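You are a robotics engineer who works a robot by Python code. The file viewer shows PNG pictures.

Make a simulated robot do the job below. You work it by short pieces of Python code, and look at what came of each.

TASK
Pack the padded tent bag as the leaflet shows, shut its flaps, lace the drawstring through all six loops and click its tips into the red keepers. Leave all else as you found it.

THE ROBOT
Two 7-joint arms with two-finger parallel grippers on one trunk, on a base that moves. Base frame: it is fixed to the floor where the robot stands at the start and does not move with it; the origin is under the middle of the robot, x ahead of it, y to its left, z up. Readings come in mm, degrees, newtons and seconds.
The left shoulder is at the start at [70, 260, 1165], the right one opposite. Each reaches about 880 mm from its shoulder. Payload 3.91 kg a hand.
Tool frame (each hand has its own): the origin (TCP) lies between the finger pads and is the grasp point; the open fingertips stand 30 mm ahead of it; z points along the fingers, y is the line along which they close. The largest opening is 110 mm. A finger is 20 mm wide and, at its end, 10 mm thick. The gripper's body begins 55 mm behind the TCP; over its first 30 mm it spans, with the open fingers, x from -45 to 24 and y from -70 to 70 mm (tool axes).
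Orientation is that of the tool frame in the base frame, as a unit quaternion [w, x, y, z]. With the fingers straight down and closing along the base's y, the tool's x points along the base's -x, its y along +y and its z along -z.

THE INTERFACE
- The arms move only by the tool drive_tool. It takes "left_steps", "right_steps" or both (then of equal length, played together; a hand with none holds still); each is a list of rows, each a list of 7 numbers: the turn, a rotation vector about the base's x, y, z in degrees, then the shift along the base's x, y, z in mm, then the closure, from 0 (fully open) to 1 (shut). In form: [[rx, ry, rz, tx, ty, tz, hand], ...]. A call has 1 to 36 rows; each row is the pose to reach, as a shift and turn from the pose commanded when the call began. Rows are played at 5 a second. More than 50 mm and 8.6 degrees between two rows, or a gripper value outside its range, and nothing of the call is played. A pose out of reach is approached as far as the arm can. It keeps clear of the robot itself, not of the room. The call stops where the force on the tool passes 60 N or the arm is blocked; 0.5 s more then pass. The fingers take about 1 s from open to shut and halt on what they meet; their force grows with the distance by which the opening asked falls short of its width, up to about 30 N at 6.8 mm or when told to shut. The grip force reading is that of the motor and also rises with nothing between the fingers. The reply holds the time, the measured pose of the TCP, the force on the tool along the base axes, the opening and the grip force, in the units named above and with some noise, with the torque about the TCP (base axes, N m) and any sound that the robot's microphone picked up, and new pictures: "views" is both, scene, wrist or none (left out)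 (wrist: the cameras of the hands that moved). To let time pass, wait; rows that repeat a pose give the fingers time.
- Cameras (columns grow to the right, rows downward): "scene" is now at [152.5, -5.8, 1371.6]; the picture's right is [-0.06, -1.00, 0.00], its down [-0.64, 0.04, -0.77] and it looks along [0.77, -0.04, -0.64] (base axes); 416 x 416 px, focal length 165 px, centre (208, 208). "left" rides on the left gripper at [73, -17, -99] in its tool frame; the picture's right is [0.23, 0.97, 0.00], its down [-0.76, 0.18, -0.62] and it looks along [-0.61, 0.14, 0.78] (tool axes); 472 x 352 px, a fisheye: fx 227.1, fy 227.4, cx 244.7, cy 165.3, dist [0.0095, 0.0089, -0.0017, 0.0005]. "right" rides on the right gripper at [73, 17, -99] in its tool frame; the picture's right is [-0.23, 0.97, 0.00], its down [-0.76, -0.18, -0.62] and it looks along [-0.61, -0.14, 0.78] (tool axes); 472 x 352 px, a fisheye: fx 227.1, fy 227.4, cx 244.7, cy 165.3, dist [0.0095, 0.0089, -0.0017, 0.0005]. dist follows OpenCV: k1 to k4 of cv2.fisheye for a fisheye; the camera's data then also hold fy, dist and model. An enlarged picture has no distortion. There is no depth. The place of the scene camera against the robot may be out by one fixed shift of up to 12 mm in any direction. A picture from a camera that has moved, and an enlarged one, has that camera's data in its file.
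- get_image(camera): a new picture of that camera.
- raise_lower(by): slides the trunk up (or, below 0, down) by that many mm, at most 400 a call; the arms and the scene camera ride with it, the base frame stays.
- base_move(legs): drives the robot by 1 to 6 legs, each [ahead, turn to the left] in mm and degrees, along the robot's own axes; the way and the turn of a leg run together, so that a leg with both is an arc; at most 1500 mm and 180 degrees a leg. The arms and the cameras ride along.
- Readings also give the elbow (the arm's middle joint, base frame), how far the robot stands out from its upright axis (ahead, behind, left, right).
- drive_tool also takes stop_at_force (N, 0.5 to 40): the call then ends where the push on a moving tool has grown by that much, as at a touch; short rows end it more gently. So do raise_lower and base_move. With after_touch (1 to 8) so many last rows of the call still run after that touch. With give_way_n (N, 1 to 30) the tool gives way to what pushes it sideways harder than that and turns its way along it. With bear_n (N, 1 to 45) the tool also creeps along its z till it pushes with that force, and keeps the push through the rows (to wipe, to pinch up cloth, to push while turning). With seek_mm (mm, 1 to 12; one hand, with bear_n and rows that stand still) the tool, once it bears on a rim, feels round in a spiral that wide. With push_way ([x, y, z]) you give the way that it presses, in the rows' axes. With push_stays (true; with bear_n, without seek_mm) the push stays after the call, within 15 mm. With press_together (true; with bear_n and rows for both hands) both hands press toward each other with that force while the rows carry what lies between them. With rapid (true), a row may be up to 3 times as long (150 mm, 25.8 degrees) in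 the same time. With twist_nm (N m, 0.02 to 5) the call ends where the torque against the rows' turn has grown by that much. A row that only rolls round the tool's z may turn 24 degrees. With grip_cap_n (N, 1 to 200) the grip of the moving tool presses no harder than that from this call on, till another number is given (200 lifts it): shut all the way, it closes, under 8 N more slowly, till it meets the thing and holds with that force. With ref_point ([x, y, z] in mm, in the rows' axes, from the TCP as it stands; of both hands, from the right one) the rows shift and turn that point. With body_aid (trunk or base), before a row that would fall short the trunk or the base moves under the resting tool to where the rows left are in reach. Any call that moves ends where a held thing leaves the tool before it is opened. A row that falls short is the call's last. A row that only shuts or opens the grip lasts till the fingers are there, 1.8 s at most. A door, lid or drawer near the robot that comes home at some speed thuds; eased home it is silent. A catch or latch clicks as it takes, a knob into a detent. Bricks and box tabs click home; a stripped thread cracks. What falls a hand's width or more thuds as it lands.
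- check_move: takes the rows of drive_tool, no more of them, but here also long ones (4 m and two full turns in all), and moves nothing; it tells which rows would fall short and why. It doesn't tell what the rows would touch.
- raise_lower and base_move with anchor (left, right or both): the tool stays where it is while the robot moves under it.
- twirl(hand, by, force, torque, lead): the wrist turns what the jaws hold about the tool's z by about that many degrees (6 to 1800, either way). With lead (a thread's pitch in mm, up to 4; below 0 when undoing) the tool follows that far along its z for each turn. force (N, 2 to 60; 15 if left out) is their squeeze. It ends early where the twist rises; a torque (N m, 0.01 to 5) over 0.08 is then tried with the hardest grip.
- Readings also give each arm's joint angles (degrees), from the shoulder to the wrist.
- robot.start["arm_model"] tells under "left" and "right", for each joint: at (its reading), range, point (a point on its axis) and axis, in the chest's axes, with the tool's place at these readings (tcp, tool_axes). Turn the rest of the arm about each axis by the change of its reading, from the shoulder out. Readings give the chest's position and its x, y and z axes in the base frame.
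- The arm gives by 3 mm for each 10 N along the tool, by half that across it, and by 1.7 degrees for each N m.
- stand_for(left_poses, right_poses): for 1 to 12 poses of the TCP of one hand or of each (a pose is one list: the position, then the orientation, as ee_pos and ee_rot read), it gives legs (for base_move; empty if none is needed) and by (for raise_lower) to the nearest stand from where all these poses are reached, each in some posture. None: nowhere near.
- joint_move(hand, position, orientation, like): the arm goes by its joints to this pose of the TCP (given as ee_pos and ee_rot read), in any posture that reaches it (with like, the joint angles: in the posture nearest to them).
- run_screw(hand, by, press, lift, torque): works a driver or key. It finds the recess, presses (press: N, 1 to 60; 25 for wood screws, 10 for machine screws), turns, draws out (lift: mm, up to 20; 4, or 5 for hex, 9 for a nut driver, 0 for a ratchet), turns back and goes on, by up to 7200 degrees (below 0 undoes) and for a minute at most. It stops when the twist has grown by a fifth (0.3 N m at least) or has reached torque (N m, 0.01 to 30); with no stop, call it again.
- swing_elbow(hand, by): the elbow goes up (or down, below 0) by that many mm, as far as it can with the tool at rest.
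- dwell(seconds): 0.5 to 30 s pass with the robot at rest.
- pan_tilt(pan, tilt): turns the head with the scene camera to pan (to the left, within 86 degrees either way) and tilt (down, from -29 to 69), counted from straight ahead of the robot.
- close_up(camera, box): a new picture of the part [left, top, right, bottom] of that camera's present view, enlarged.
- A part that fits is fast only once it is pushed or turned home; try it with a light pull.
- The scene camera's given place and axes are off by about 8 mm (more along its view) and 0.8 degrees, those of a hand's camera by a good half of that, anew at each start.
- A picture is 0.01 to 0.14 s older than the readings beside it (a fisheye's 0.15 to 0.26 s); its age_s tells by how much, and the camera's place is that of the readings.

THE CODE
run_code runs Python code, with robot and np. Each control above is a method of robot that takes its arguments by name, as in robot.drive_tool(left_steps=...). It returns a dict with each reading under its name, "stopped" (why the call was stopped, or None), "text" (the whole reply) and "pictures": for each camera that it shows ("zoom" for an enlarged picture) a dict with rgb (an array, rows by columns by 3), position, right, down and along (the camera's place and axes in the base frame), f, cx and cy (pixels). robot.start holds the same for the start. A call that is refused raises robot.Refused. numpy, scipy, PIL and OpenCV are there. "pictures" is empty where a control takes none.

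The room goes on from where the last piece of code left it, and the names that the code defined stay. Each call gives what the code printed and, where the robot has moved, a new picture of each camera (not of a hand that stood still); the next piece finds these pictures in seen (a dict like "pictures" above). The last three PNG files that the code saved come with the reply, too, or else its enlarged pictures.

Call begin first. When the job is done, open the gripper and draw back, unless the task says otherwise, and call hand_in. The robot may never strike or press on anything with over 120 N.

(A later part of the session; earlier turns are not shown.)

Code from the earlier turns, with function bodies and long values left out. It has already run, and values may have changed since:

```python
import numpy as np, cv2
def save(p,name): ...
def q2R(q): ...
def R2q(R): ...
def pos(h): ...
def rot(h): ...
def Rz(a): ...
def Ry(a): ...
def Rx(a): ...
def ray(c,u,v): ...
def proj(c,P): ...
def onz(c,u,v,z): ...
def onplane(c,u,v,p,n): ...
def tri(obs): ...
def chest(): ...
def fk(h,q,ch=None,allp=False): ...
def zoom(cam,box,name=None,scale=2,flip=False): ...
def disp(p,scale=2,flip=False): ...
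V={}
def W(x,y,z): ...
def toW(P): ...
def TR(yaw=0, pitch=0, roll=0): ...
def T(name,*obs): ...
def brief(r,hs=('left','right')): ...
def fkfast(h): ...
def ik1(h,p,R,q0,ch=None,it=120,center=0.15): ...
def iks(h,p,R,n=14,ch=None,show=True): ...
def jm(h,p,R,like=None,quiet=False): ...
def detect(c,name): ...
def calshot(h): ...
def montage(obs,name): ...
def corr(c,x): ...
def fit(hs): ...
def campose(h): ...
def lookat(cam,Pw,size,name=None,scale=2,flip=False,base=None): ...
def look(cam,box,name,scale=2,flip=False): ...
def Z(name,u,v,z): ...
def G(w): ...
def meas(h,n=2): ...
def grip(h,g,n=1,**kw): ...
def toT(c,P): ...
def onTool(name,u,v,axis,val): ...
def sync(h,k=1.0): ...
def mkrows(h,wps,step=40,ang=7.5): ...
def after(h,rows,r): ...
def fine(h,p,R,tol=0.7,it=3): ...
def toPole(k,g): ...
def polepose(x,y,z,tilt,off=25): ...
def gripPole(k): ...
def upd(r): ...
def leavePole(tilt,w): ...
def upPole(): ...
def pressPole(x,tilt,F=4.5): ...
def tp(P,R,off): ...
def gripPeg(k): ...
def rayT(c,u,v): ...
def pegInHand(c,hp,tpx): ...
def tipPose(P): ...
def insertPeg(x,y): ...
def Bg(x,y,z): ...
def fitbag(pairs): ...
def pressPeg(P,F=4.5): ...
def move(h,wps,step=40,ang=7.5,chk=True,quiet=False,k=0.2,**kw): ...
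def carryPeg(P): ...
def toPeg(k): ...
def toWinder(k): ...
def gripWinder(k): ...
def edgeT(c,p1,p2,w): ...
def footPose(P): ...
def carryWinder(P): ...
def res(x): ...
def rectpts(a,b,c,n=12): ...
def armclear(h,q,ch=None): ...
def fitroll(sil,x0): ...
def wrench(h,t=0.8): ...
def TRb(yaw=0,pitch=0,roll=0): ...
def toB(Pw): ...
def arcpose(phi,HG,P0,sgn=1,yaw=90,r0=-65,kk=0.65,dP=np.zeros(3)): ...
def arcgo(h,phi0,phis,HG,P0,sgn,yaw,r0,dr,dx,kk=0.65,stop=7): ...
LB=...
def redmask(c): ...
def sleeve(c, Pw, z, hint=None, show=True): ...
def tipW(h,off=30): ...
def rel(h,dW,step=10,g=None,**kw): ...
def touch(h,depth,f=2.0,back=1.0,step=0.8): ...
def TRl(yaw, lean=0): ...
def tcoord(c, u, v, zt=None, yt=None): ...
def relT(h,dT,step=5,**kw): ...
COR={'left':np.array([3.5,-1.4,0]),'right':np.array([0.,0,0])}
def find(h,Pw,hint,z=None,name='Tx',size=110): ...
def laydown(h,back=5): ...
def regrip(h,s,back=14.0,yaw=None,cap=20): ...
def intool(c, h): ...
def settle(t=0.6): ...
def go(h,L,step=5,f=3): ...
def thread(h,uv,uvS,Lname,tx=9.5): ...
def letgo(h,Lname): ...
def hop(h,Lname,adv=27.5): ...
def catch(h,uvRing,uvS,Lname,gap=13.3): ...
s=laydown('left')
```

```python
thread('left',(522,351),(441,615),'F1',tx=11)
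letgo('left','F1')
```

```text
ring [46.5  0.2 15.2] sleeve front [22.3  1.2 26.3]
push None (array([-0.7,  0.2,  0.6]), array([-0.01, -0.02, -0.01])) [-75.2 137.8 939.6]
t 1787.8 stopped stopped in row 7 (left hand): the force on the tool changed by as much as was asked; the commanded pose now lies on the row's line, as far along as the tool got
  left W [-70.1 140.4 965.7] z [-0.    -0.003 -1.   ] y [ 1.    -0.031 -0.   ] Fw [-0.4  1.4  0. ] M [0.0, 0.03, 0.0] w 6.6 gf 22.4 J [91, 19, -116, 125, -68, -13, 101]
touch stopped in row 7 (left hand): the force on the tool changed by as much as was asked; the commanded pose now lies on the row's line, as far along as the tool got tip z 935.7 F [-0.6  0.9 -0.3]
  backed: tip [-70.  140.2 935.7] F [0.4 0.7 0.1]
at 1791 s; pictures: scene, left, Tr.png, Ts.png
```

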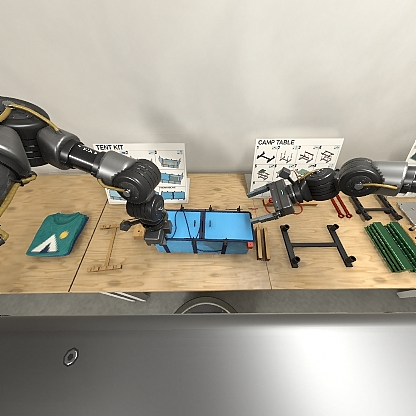

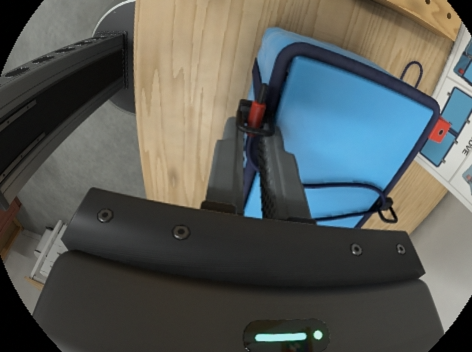

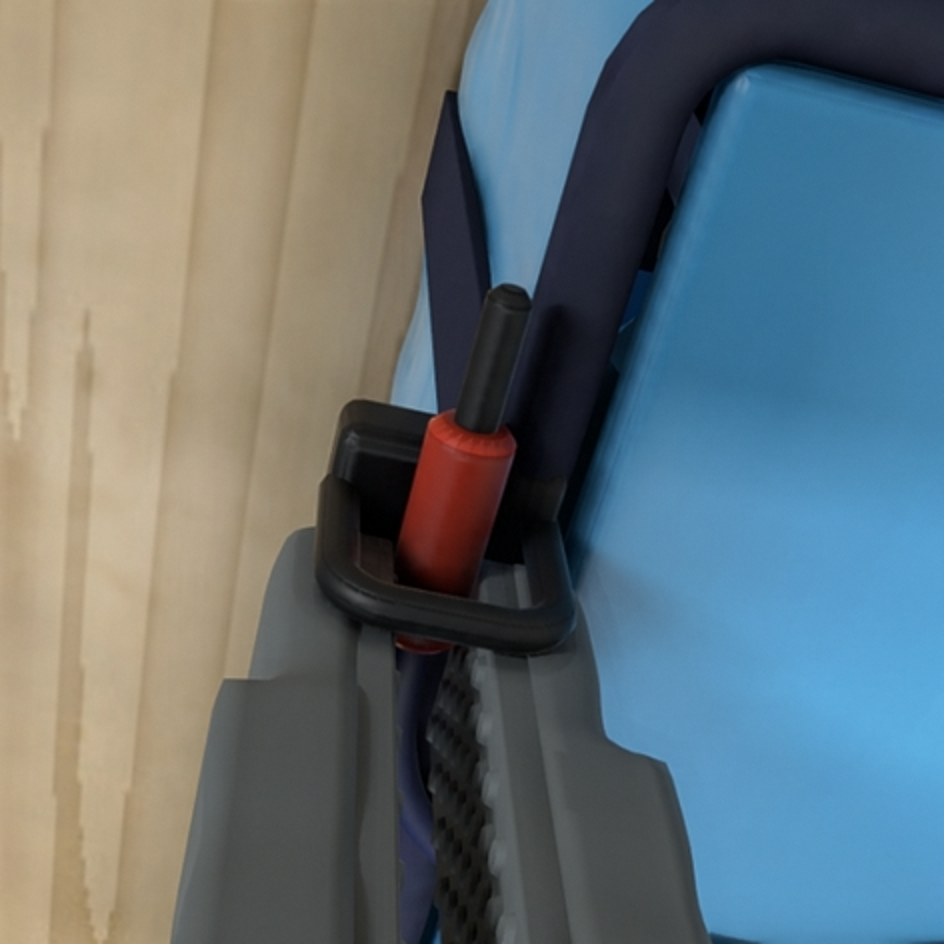

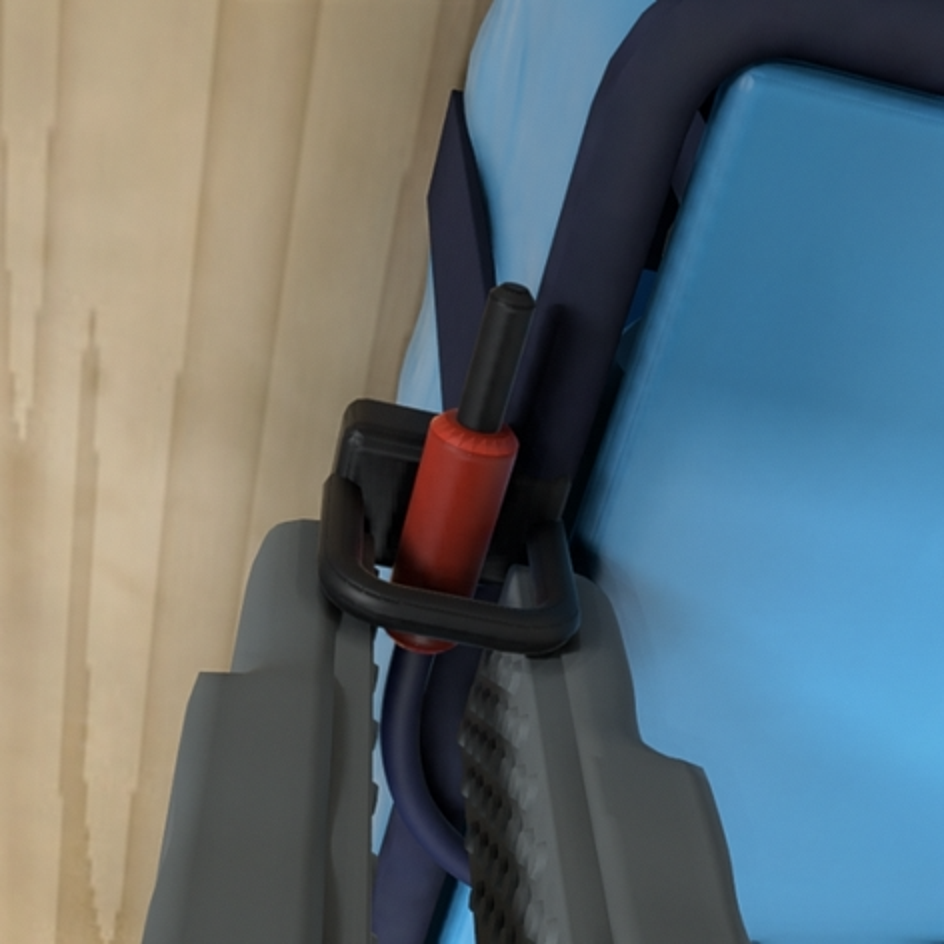

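```python
c=hop('left','F1',adv=28.5); print(toB(tipW('left')))
```

```text
t 1791.9 stopped None
  left W [-69.2 139.  966.2] z [-0.    -0.003 -1.   ] y [ 1.    -0.031 -0.   ] Fw [ 0.2  0.3 -0.3] M [-0.01, 0.03, 0.01] w 16.9 gf 0.1 J [91, 19, -116, 125, -68, -13, 101]
[-73.85578177 164.01767231 962.90012001]
at 1796 s; pictures: scene, left, Tt.png
```

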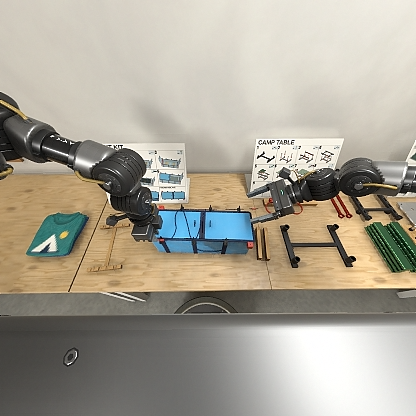

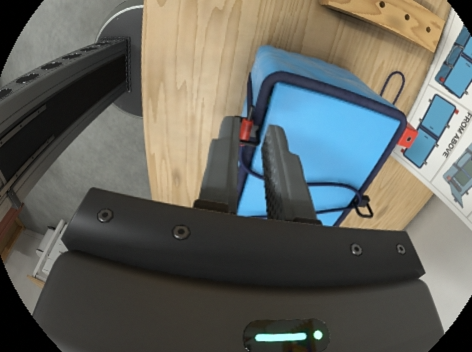

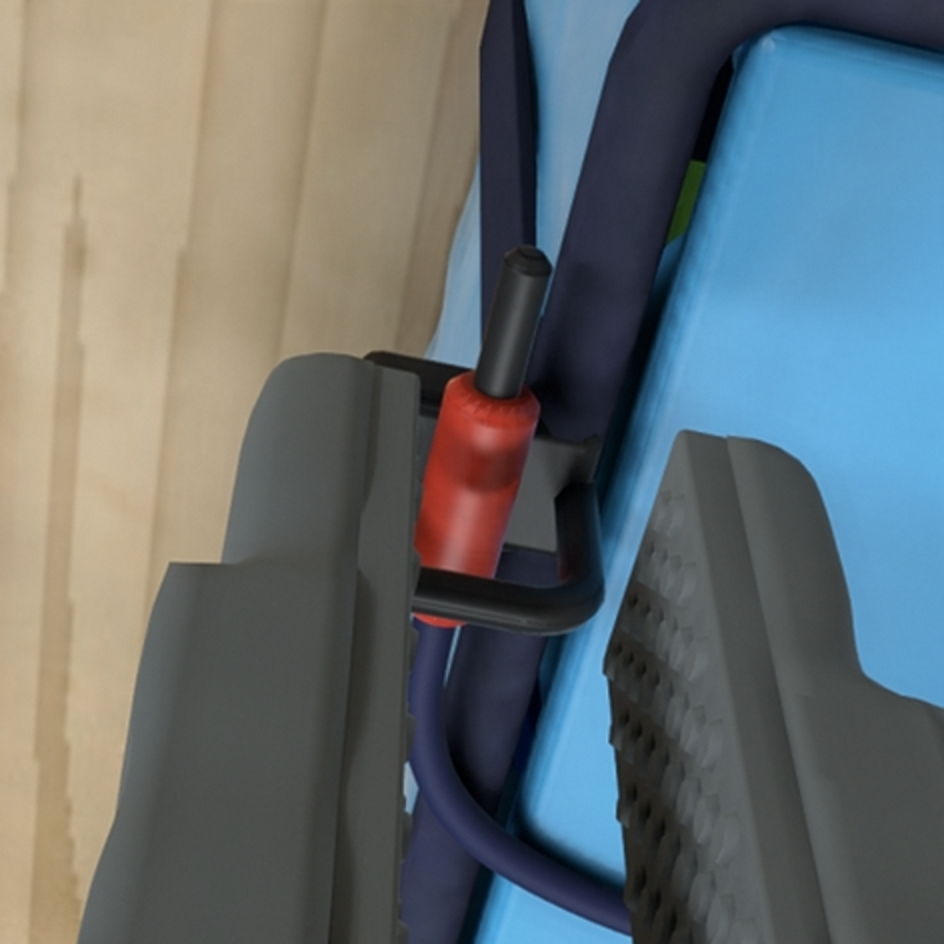

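```python
catch('left',(468,600),(496,393),'F1')
go('left',[(-71,190,942,85),(-45,196,944,45),(0,180,944,10)]); print(wrench('left'))
go('left',[(44,168,943,3)],f=4); print(wrench('left'))
s=laydown('left'); sA=s
lookat('right',Bg(0,70,940),170,'Tw')
```

```text
ring [-12.2  -0.5  38.9] sleeve front [-1.2 -0.4 53.9]
t 1801.2 stopped stopped in row 9 (left hand): the force on the tool changed by as much as was asked; the commanded pose now lies on the row's line, as far along as the tool got
  left W [-68.2 167.9 963.7] z [-0.    -0.003 -1.   ] y [ 1.    -0.031 -0.   ] Fw [ 0.1  0.6 -0.1] M [-0.03, 0.0, 0.01] w 16.9 gf 0.0 J [91, 24, -116, 126, -68, -14, 97]
touch stopped in row 9 (left hand): the force on the tool changed by as much as was asked; the commanded pose now lies on the row's line, as far along as the tool got tip z 935.2 F [ 0.4 -0.3  0.5]
  backed: tip [-68.6 167.3 935.2] F [ 0.5 -0.4  0. ]
t 1804.5 stopped None
  left W [-68.3 167.2 965.1] z [-0.    -0.003 -1.   ] y [ 1.    -0.031 -0.   ] Fw [-0.  -0.3 -0.1] M [-0.03, -0.01, 0.01] w 6.7 gf 21.6 J [91, 24, -116, 127, -68, -14, 97]
t 1810.4 stopped stopped in row 15 (left hand): the force on the tool changed by as much as was asked; the commanded pose now lies on the row's line, as far along as the tool got
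  left W [-28.6 190.8 975.7] z [-0.004  0.001 -1.   ] y [ 0.572 -0.821 -0.003] Fw [-0.6 -1.6 -0.1] M [-0.04, -0.01, 0.02] w 6.7 gf 22.3 J [93, 28, -116, 120, -67, -9, 34]
Traceback (most recent call last):
  File "code181", line 3, in <module>
    go('left',[(-71,190,942,85),(-45,196,944,45),(0,180,944,10)]); print(wrench('left'))
    ~~^^^^^^^^^^^^^^^^^^^^^^^^^^^^^^^^^^^^^^^^^^^^^^^^^^^^^^^^^^^
  File "code172", line 5, in go
    r=move(h,[(tp(Bg(x,y,z),TRb(a+180),30),TRb(a+180),None) for x,y,z,a in L],step=step,ang=5,stop_at_force=f); assert not r['stopped']; return r
                                                                                                                       ^^^^^^^^^^^^^^^^
AssertionError
at 1811 s; pictures: scene, left, Tu.png, Tv.png
```

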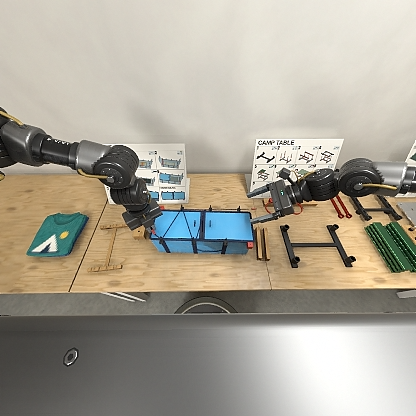

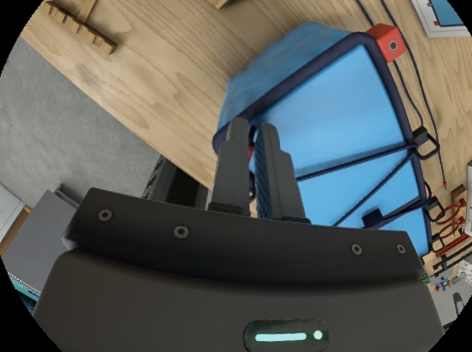

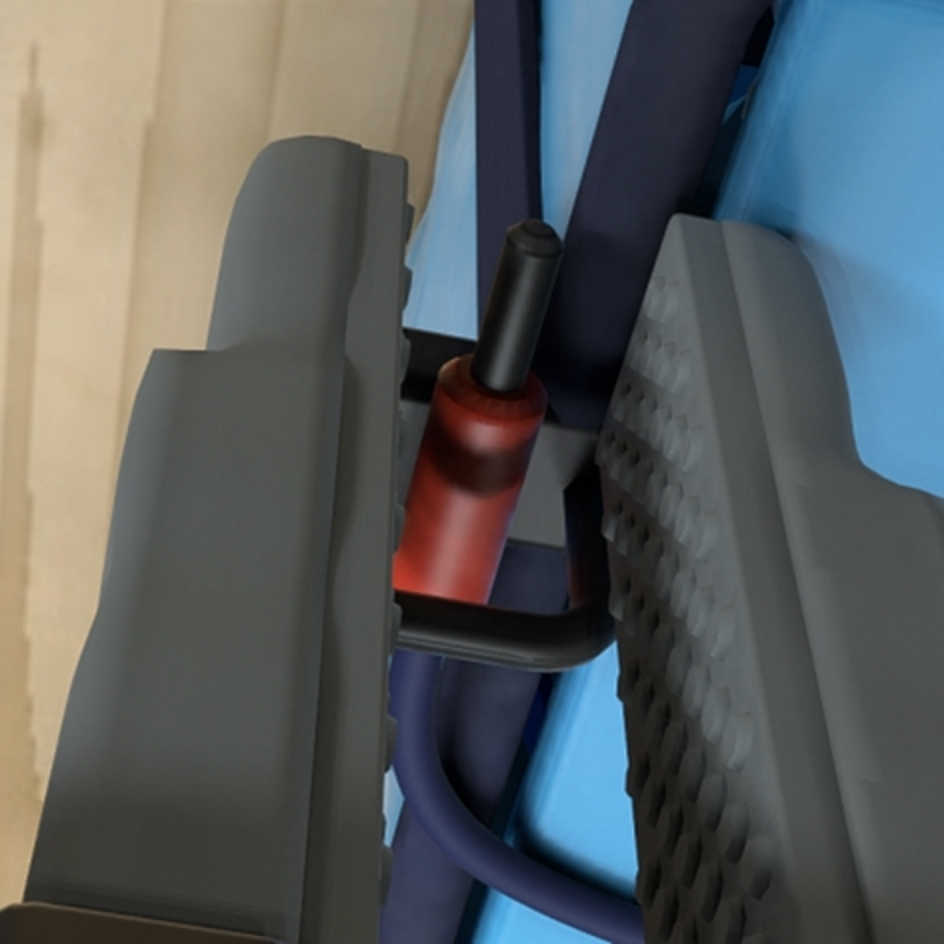

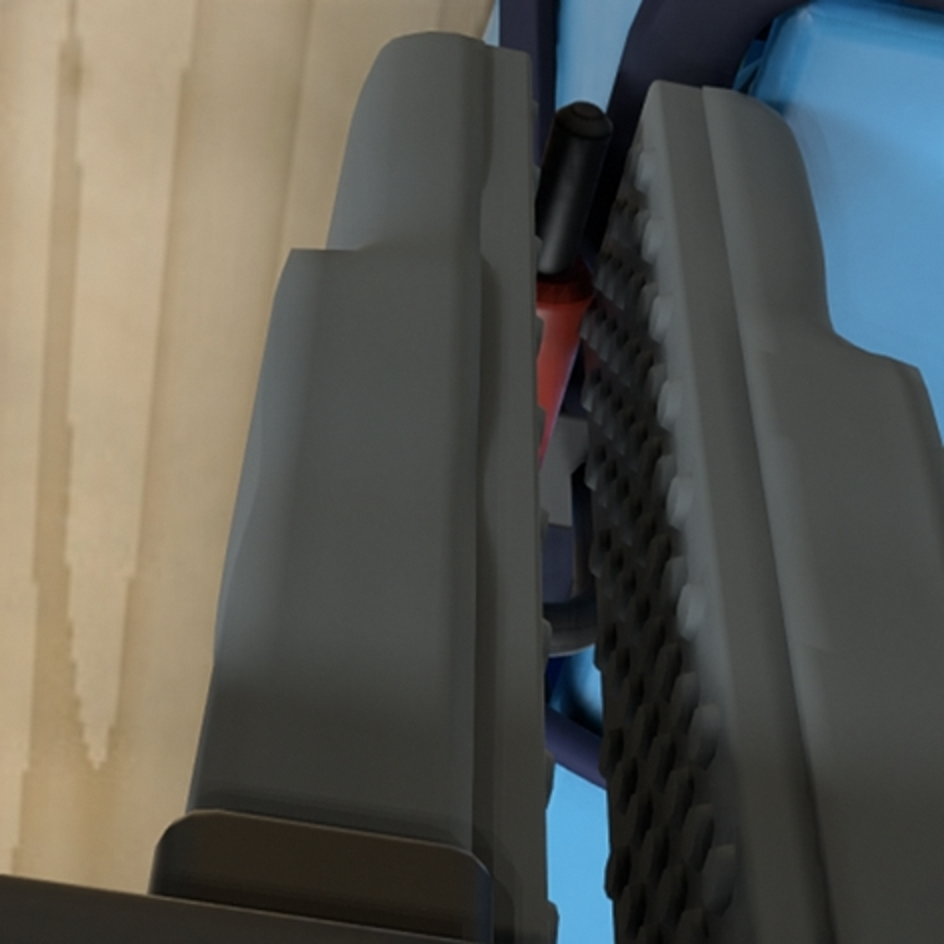

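```python
print(wrench('left'))
lookat('right',Bg(0,70,940),170,'Tw')
r=move('right',[(W(110,-190,1060),TRb(270,-10,45),None)]); assert not r['stopped']
settle(); lookat('right',(100,-30,860),260,'Ty')
```

```text
(array([-0.2, -0.8,  0. ]), array([-0.01,  0.  ,  0.  ]))
t 1815.2 stopped None
  right W [ 109.1 -188.8 1060.2] z [-0.153  0.699 -0.698] y [ 0.988  0.093 -0.124] Fw [-0.9 -0.4  0.2] M [-0.02, 0.0, -0.01] w 99.8 gf 0.1 J [95, 39, -116, 88, -34, 39, -120]
at 1816 s; pictures: scene, right, Tw.png, Ty.png
```

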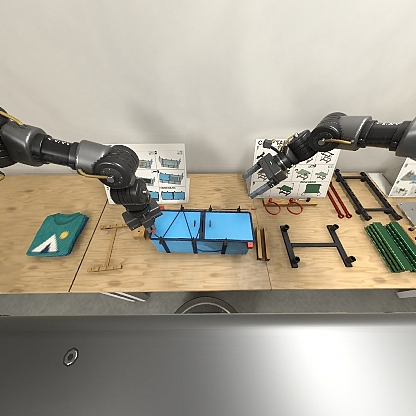

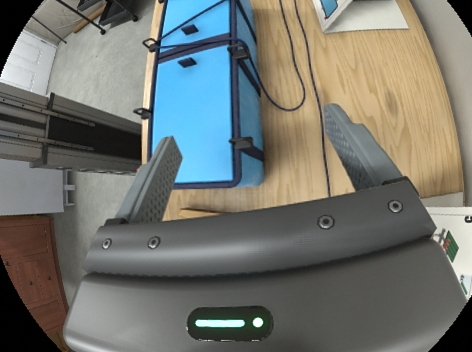

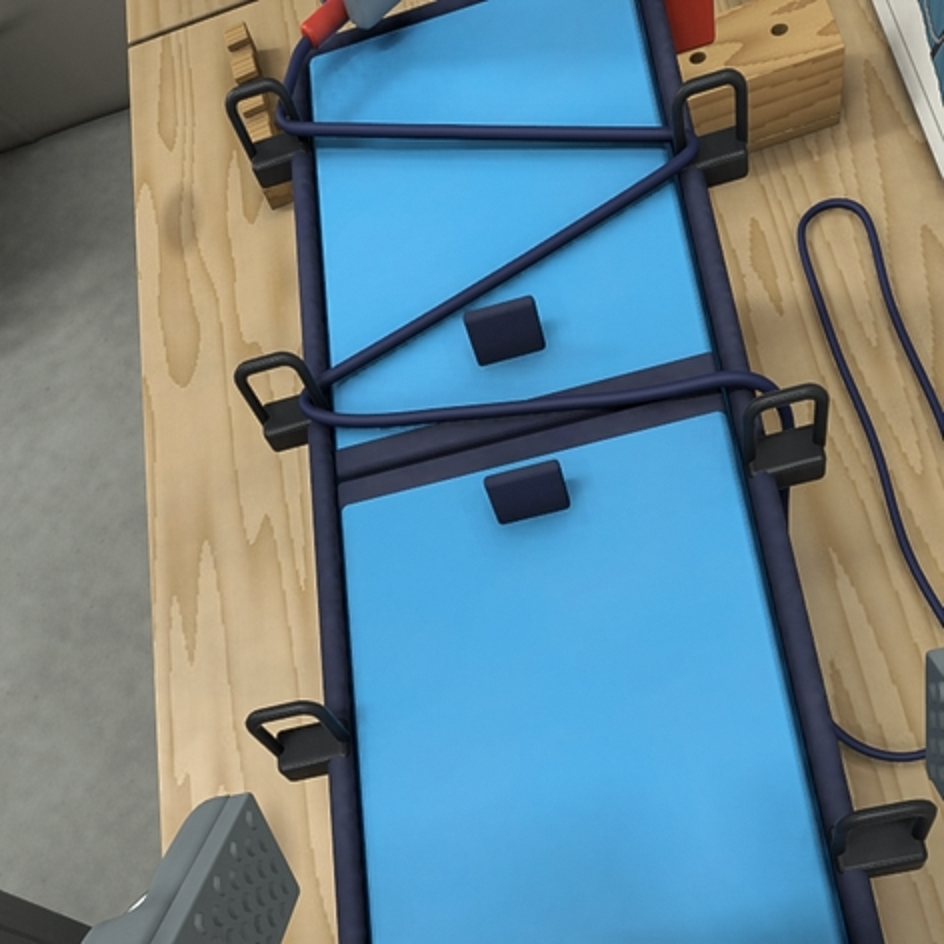

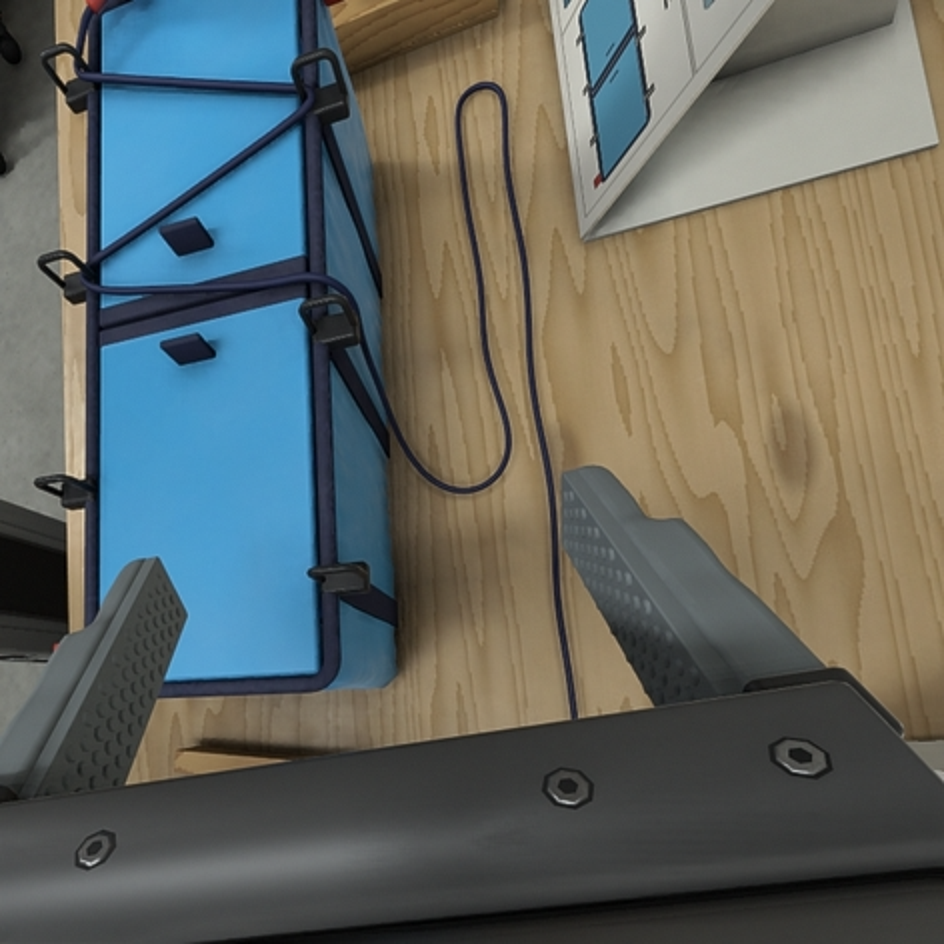

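```python
for L in [(-15,188,944,25),(0,184,944,15),(15,180,944,10),(30,174,943,6)]:
    r=go('left',[L],f=5,step=3)
print(wrench('left'))
s=laydown('left',back=4); sA=s
lookat('right',Bg(0,70,940),170,'Tw')
```

```text
t 1817.7 stopped None
  left W [ -9.7 189.5 974.5] z [-0.001 -0.004 -1.   ] y [ 0.394 -0.919  0.003] Fw [-2.6 -1.7  0.1] M [-0.12, 0.04, 0.05] w 7.0 gf 21.9 J [93, 28, -116, 116, -66, -8, 19]
t 1819.7 stopped None
  left W [  6.  184.8 973.3] z [-0.002 -0.002 -1.   ] y [ 0.239 -0.971  0.002] Fw [-2.6 -1.4  0.5] M [-0.03, 0.07, 0.07] w 7.0 gf 21.9 J [94, 26, -116, 112, -66, -6, 7]
t 1821.9 stopped None
  left W [ 19.5 180.9 974.2] z [-0.002 -0.002 -1.   ] y [ 0.145 -0.989  0.002] Fw [-3.4 -1.3  0.3] M [-0.05, 0.05, 0.01] w 7.0 gf 22.2 J [94, 25, -116, 109, -65, -5, 0]
t 1823.9 stopped None
  left W [ 34.2 174.3 973. ] z [-0.002  0.008 -1.   ] y [ 0.077 -0.997 -0.008] Fw [-2.8 -0.3 -0.7] M [0.01, 0.16, 0.0] w 7.0 gf 21.9 J [93, 23, -117, 104, -64, -4, -6]
(array([-4.2, -0.9, -0.7]), array([-0.  ,  0.11, -0.01]))
t 1828.7 stopped stopped in row 8 (left hand): the force on the tool changed by as much as was asked; the commanded pose now lies on the row's line, as far along as the tool got
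  left W [ 33.3 171.9 965.2] z [ 0.     0.008 -1.   ] y [ 0.077 -0.997 -0.008] Fw [-0.6  0.1  0.9] M [-0.01, -0.02, 0.0] w 7.0 gf 22.4 J [92, 23, -118, 104, -64, -5, -6]
touch stopped in row 8 (left hand): the force on the tool changed by as much as was asked; the commanded pose now lies on the row's line, as far along as the tool got tip z 935.2 F [-0.8 -0.1 -0.2]
  backed: tip [ 33.3 172.  935.2] F [-0.4 -0.4  0.5]
sleeve W [ 15.4 173.4 938. ] B [  9.8 173.7 938. ] len 23.7 wid 7.6 dir -0.6
at 1833 s; pictures: scene, left, Tx.png, Tw.png
```

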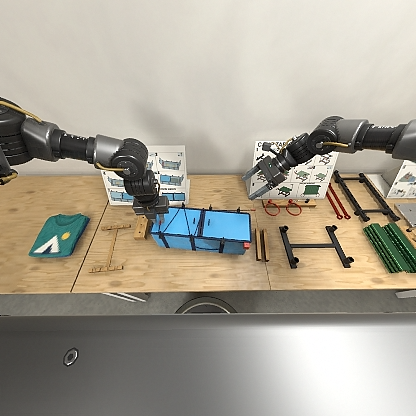

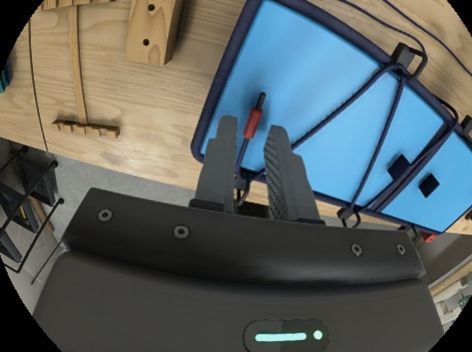

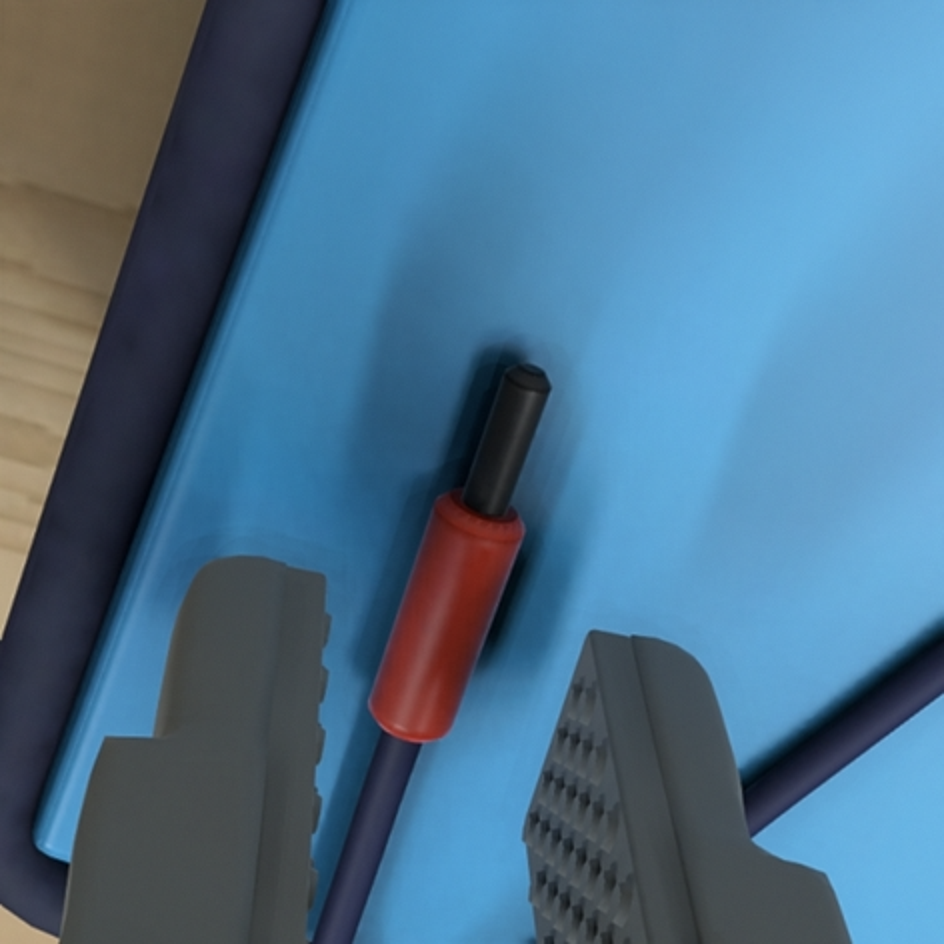

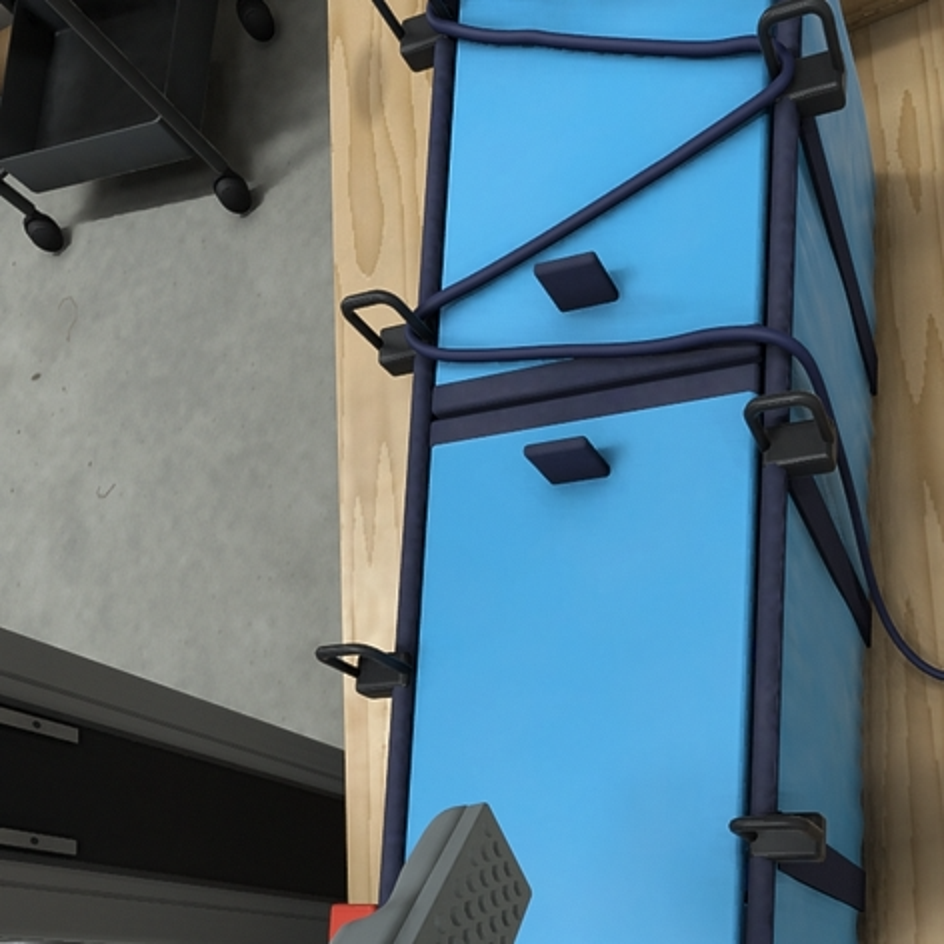

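```python
r=rel('left',[0,0,40],step=20,quiet=True)
r=move('left',[(W(0,215,1090),TRb(130,0,-25),G(109)),(W(0,200,1090),TRb(90,0,-40),G(109))]); assert not r['stopped']
settle(0.8); lookat('left',(10,70,935),260,'Hf')
r=move('right',[(W(0,-200,1090),TRb(270,0,40),G(109))]); assert not r['stopped']
settle(0.8); lookat('right',(0,-20,935),260,'Ha')
```

```text
t 1837.7 stopped None
  left W [  -0.6  202.2 1089.5] z [-0.027 -0.641 -0.767] y [-0.999  0.042 -0.   ] Fw [0.1 0.8 0.6] M [-0.01, 0.01, -0.03] w 109.0 gf 0.0 J [95, 56, -109, 118, -41, 16, -118]
t 1839.8 stopped None
  right W [  -0.9 -197.7 1090.5] z [ 0.019  0.641 -0.767] y [ 0.999 -0.032 -0.002] Fw [-0.6 -0.1 -0.2] M [0.01, 0.03, 0.01] w 108.6 gf 0.0 J [98, 54, -113, 122, -36, 10, -110]
at 1841 s; pictures: scene, right, left, Hf.png, Ha.png
```

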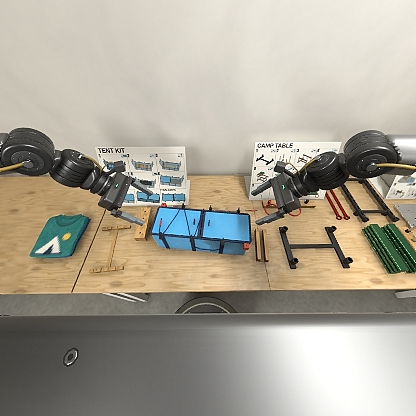

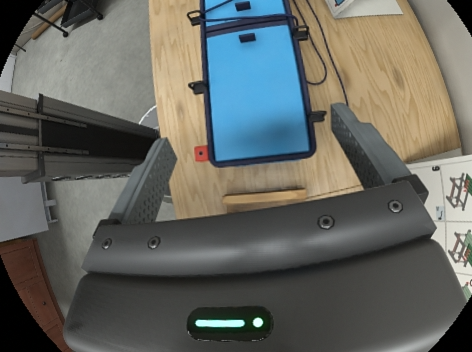

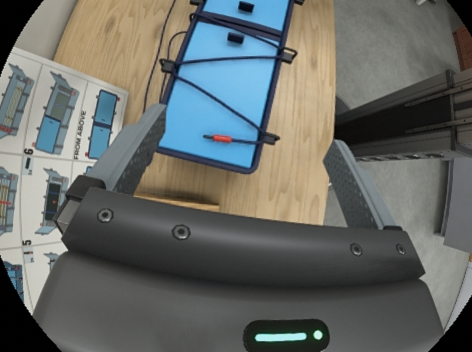

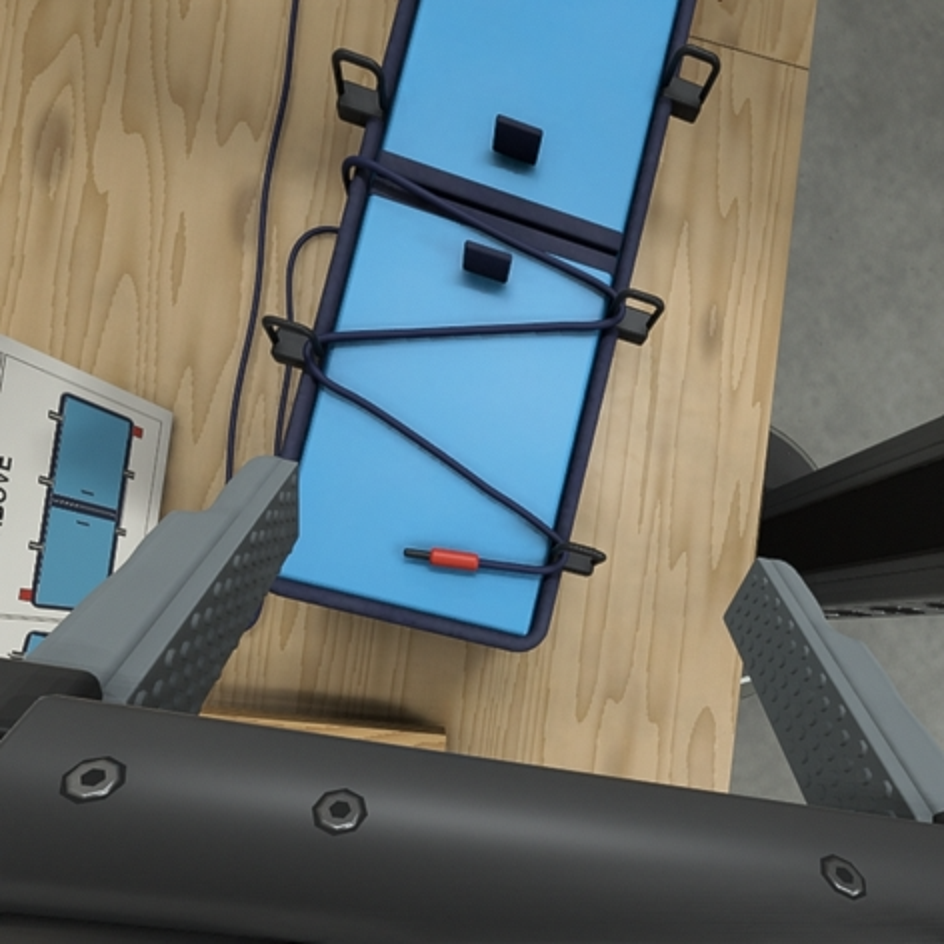

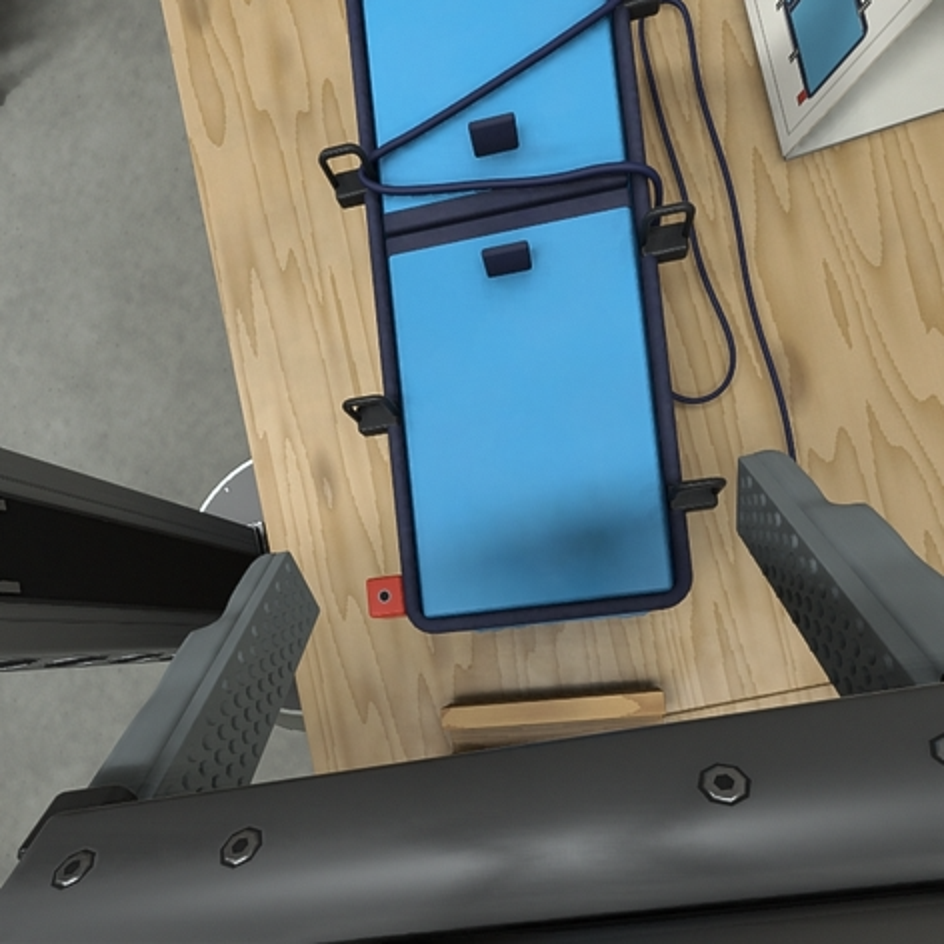

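```python
P_={'F2':T('F2',('Ha',340,150),('Hf',641,297)),'F3':T('F3',('Ha',361,401),('Hf',701,50)),'R2':T('R2',('Ha',670,208),('Hf',356,56)),
'R3':Z('Ha',704,482,954),'kF':Z('Ha',384,597,935.5),'R1':Z('Hf',288,323,954),'F1':Z('Hf',584,552,954)}
print(P_)
fitbag([(LB[n],P_[n]) for n in P_])
```

```text
F2 W [-53.9  42.6 953.8] [0.1, 0.1]
F3 W [-67.9 -77.7 955.2] [0.0, 0.0]
R2 W [ 83.7 -34.1 955.2] [0.2, 0.2]
{'F2': array([-53.91856931,  42.62086861, 953.78992888]), 'F3': array([-67.89766573, -77.68852626, 955.21713717]), 'R2': array([ 83.69043448, -34.08537665, 955.20839294]), 'R3': array([  71.8, -152.4,  954. ]), 'kF': array([ -82.7, -166.1,  935.5]), 'R1': array([ 96.2,  85.4, 954. ]), 'F1': array([-42.1, 162.4, 954. ])}
BAG [14.59  4.35 -5.85] [-1.1  0.3  0.6  0.6  0.5 -0.2  0.1 -2.1  0.2  0.2  0.3  0.4 -0.6  0.8]
at 1841 s; pictures: none, as the robot has not moved
```

```python
c=V['Gb']; print(tcoord(c,609,466,zt=30),tcoord(c,277,536,zt=30),tcoord(c,322,662,zt=30))
c=V['Ha']; print(tcoord(c,737,458,zt=30),tcoord(c,738,528,zt=30),tcoord(c,288,552,zt=30),tcoord(c,319,606,zt=30))
c=V['Hf']; print('left',tcoord(c,298,462,zt=30),tcoord(c,298,534,zt=30),tcoord(c,758,559,zt=30),tcoord(c,724,616,zt=30))
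r=move('left',[(W(0,280,1100),TRb(150,0,-25),G(60))]); assert not r['stopped']
Rg=TR(90)
r=move('right',[(W(80,-230,1060),TR(200,0,15),G(40)),(W(150,-245,1000),TR(130),G(22)),(tp((170,-249,850),Rg,30),Rg,G(20))]); assert not r['stopped']
print(armclear('right',r['right_joint angles']))
```

```text
[ 6.3 17.7 30. ] [  6.6 -24.5  30. ] [-13.1 -24.7  30. ]
[ 8.5 53.7 30. ] [-9.8 54.1 30. ] [  9.5 -56.4  30. ] [ -8.  -55.8  30. ]
left [  9.2 -55.3  30. ] [ -9.6 -55.6  30. ] [ 7.3 57.5 30. ] [-11.2  56.8  30. ]
t 1842.6 stopped None
  left W [  -1.6  281.1 1099.1] z [-0.045 -0.422 -0.906] y [-0.572 -0.732  0.369] Fw [-0.7  0.2 -0.2] M [0.0, 0.01, -0.03] w 61.5 gf 0.0 J [103, 58, -110, 117, -59, 17, -65]
t 1849.2 stopped None
  right W [ 167.4 -248.5  880.2] z [-0.001  0.002 -1.   ] y [-1.    -0.003  0.001] Fw [ 0.2 -0.2  0.1] M [0.01, -0.01, 0.0] w 19.7 gf 0.1 J [76, 16, -110, 52, -63, 3, 39]
{'leafL': 294, 'leafR': 90, 'bag': 83}
at 1849 s; pictures: scene, right, left
```

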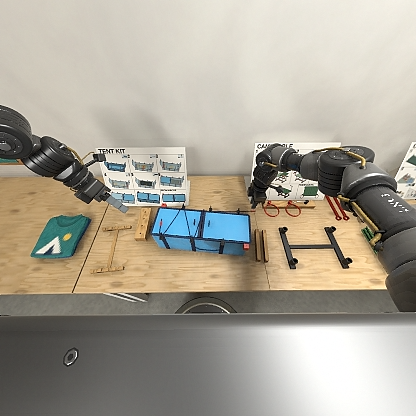

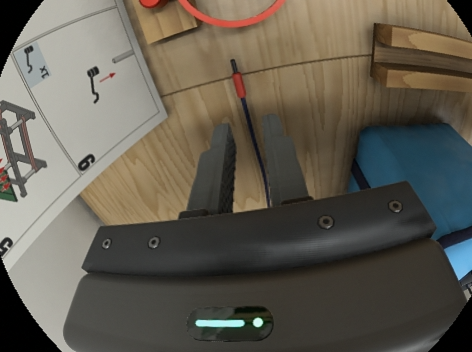

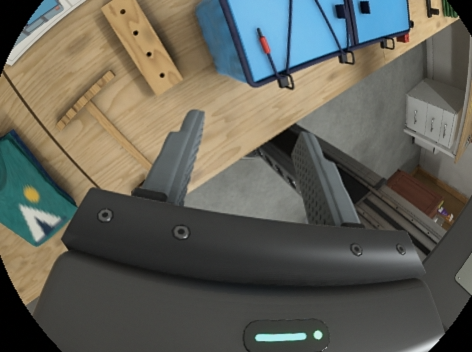

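```python
r=move('right',[(tp((170,-249,810),Rg,30),Rg,G(20))],step=10,stop_at_force=4); assert not r['stopped']
fine('right',toW(tp((170,-249,808),Rg,30)),Rg); settle()
COR['right']=np.array([0.,0,0])
s=find('right',(170,-260,794.4),(0,-1),z=794.4)
```

```text
t 1851.2 stopped None
  right W [ 168.8 -248.   840.2] z [-0.004  0.002 -1.   ] y [-1.     0.001  0.004] Fw [-0.4  0.9 -0.5] M [-0.02, -0.01, 0.0] w 19.7 gf 0.0 J [72, 13, -112, 43, -60, 6, 36]
sleeve W [ 172.4 -261.5  794.4] B [ 184.1 -248.4  794.4] len 23.5 wid 8.0 dir -89.3
at 1858 s; pictures: scene, right, Tx.png
```

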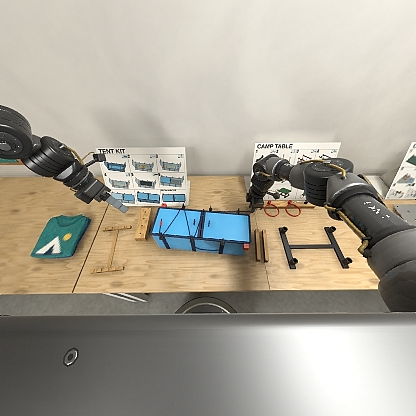

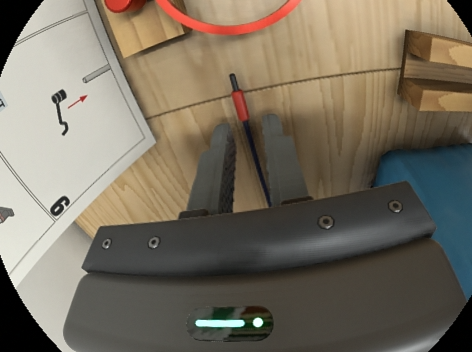

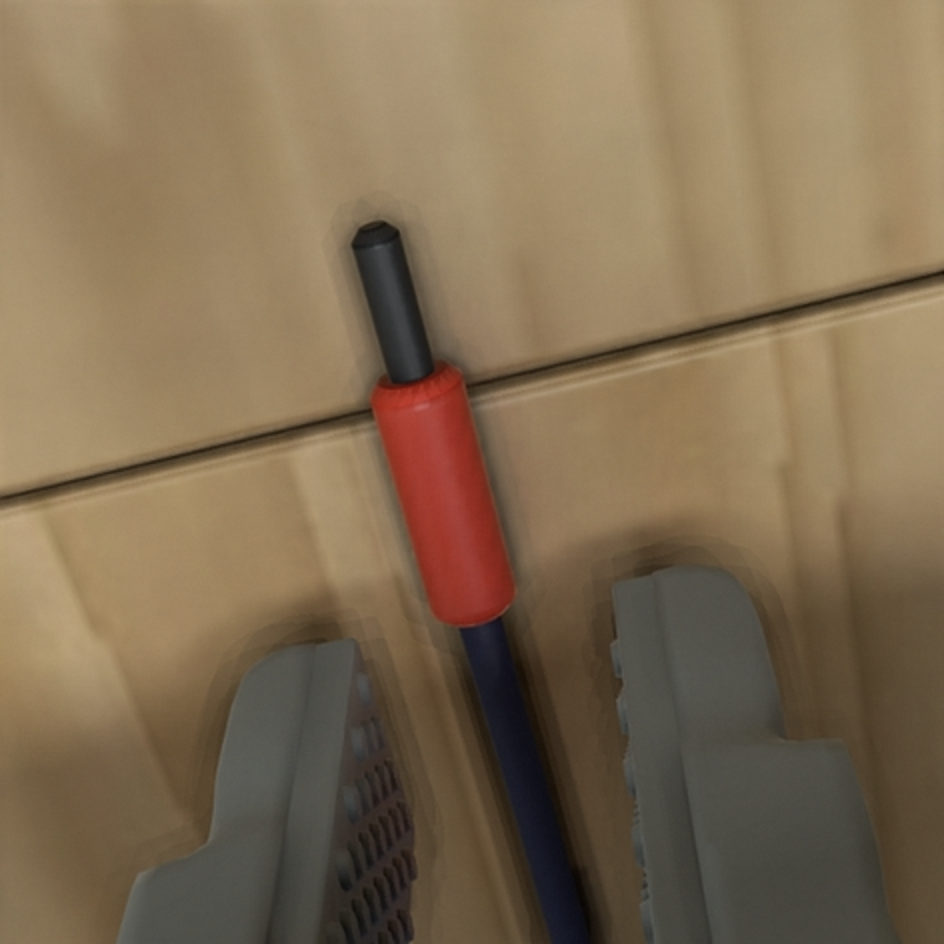

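```python
c=V['Tx']; f1,f2,f3=tcoord(c,613,585,zt=30),tcoord(c,357,641,zt=30),tcoord(c,414,818,zt=30); print(f1,f2,f3)
COR['right']=np.array([10-(f1[0]+f2[0])/2,-(f1[1]+f2[1])/2,0]); print(COR['right'])
s=find('right',(170,-260,794.4),(0,-1),z=794.4)
c=regrip('right',s)
```

```text
[ 7.9  9.5 30. ] [  7.9 -11.9  30. ] [-10.  -11.8  30. ]
[2.1 1.2 0. ]
sleeve W [ 171.2 -263.6  794.4] B [ 183.1 -250.6  794.4] len 23.5 wid 8.1 dir -89.1
t 1867.2 stopped stopped in row 11 (right hand): the force on the tool changed by as much as was asked; the commanded pose now lies on the row's line, as far along as the tool got
  right W [ 171.  -248.5  820.2] z [-0.006  0.    -1.   ] y [-1.    -0.022  0.006] Fw [-0.9  0.1  0.1] M [-0.03, 0.03, 0.01] w 19.6 gf 0.0 J [69, 9, -114, 34, -58, 10, 31]
touch stopped in row 11 (right hand): the force on the tool changed by as much as was asked; the commanded pose now lies on the row's line, as far along as the tool got tip z 790.2 F [-0.1 -0.8  0.7]
  backed: tip [ 171.7 -248.1  791. ] F [-0.9  0.6  0.7]
t 1870.5 stopped None
  right W [ 171.3 -248.2  820.7] z [-0.006  0.    -1.   ] y [-1.    -0.02   0.006] Fw [ 0.4 -0.5  0.3] M [-0.04, -0.01, 0.01] w 6.8 gf 21.1 J [69, 9, -114, 34, -58, 10, 31]
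at 1872 s; pictures: scene, right, Tx.png, Tk.png
```

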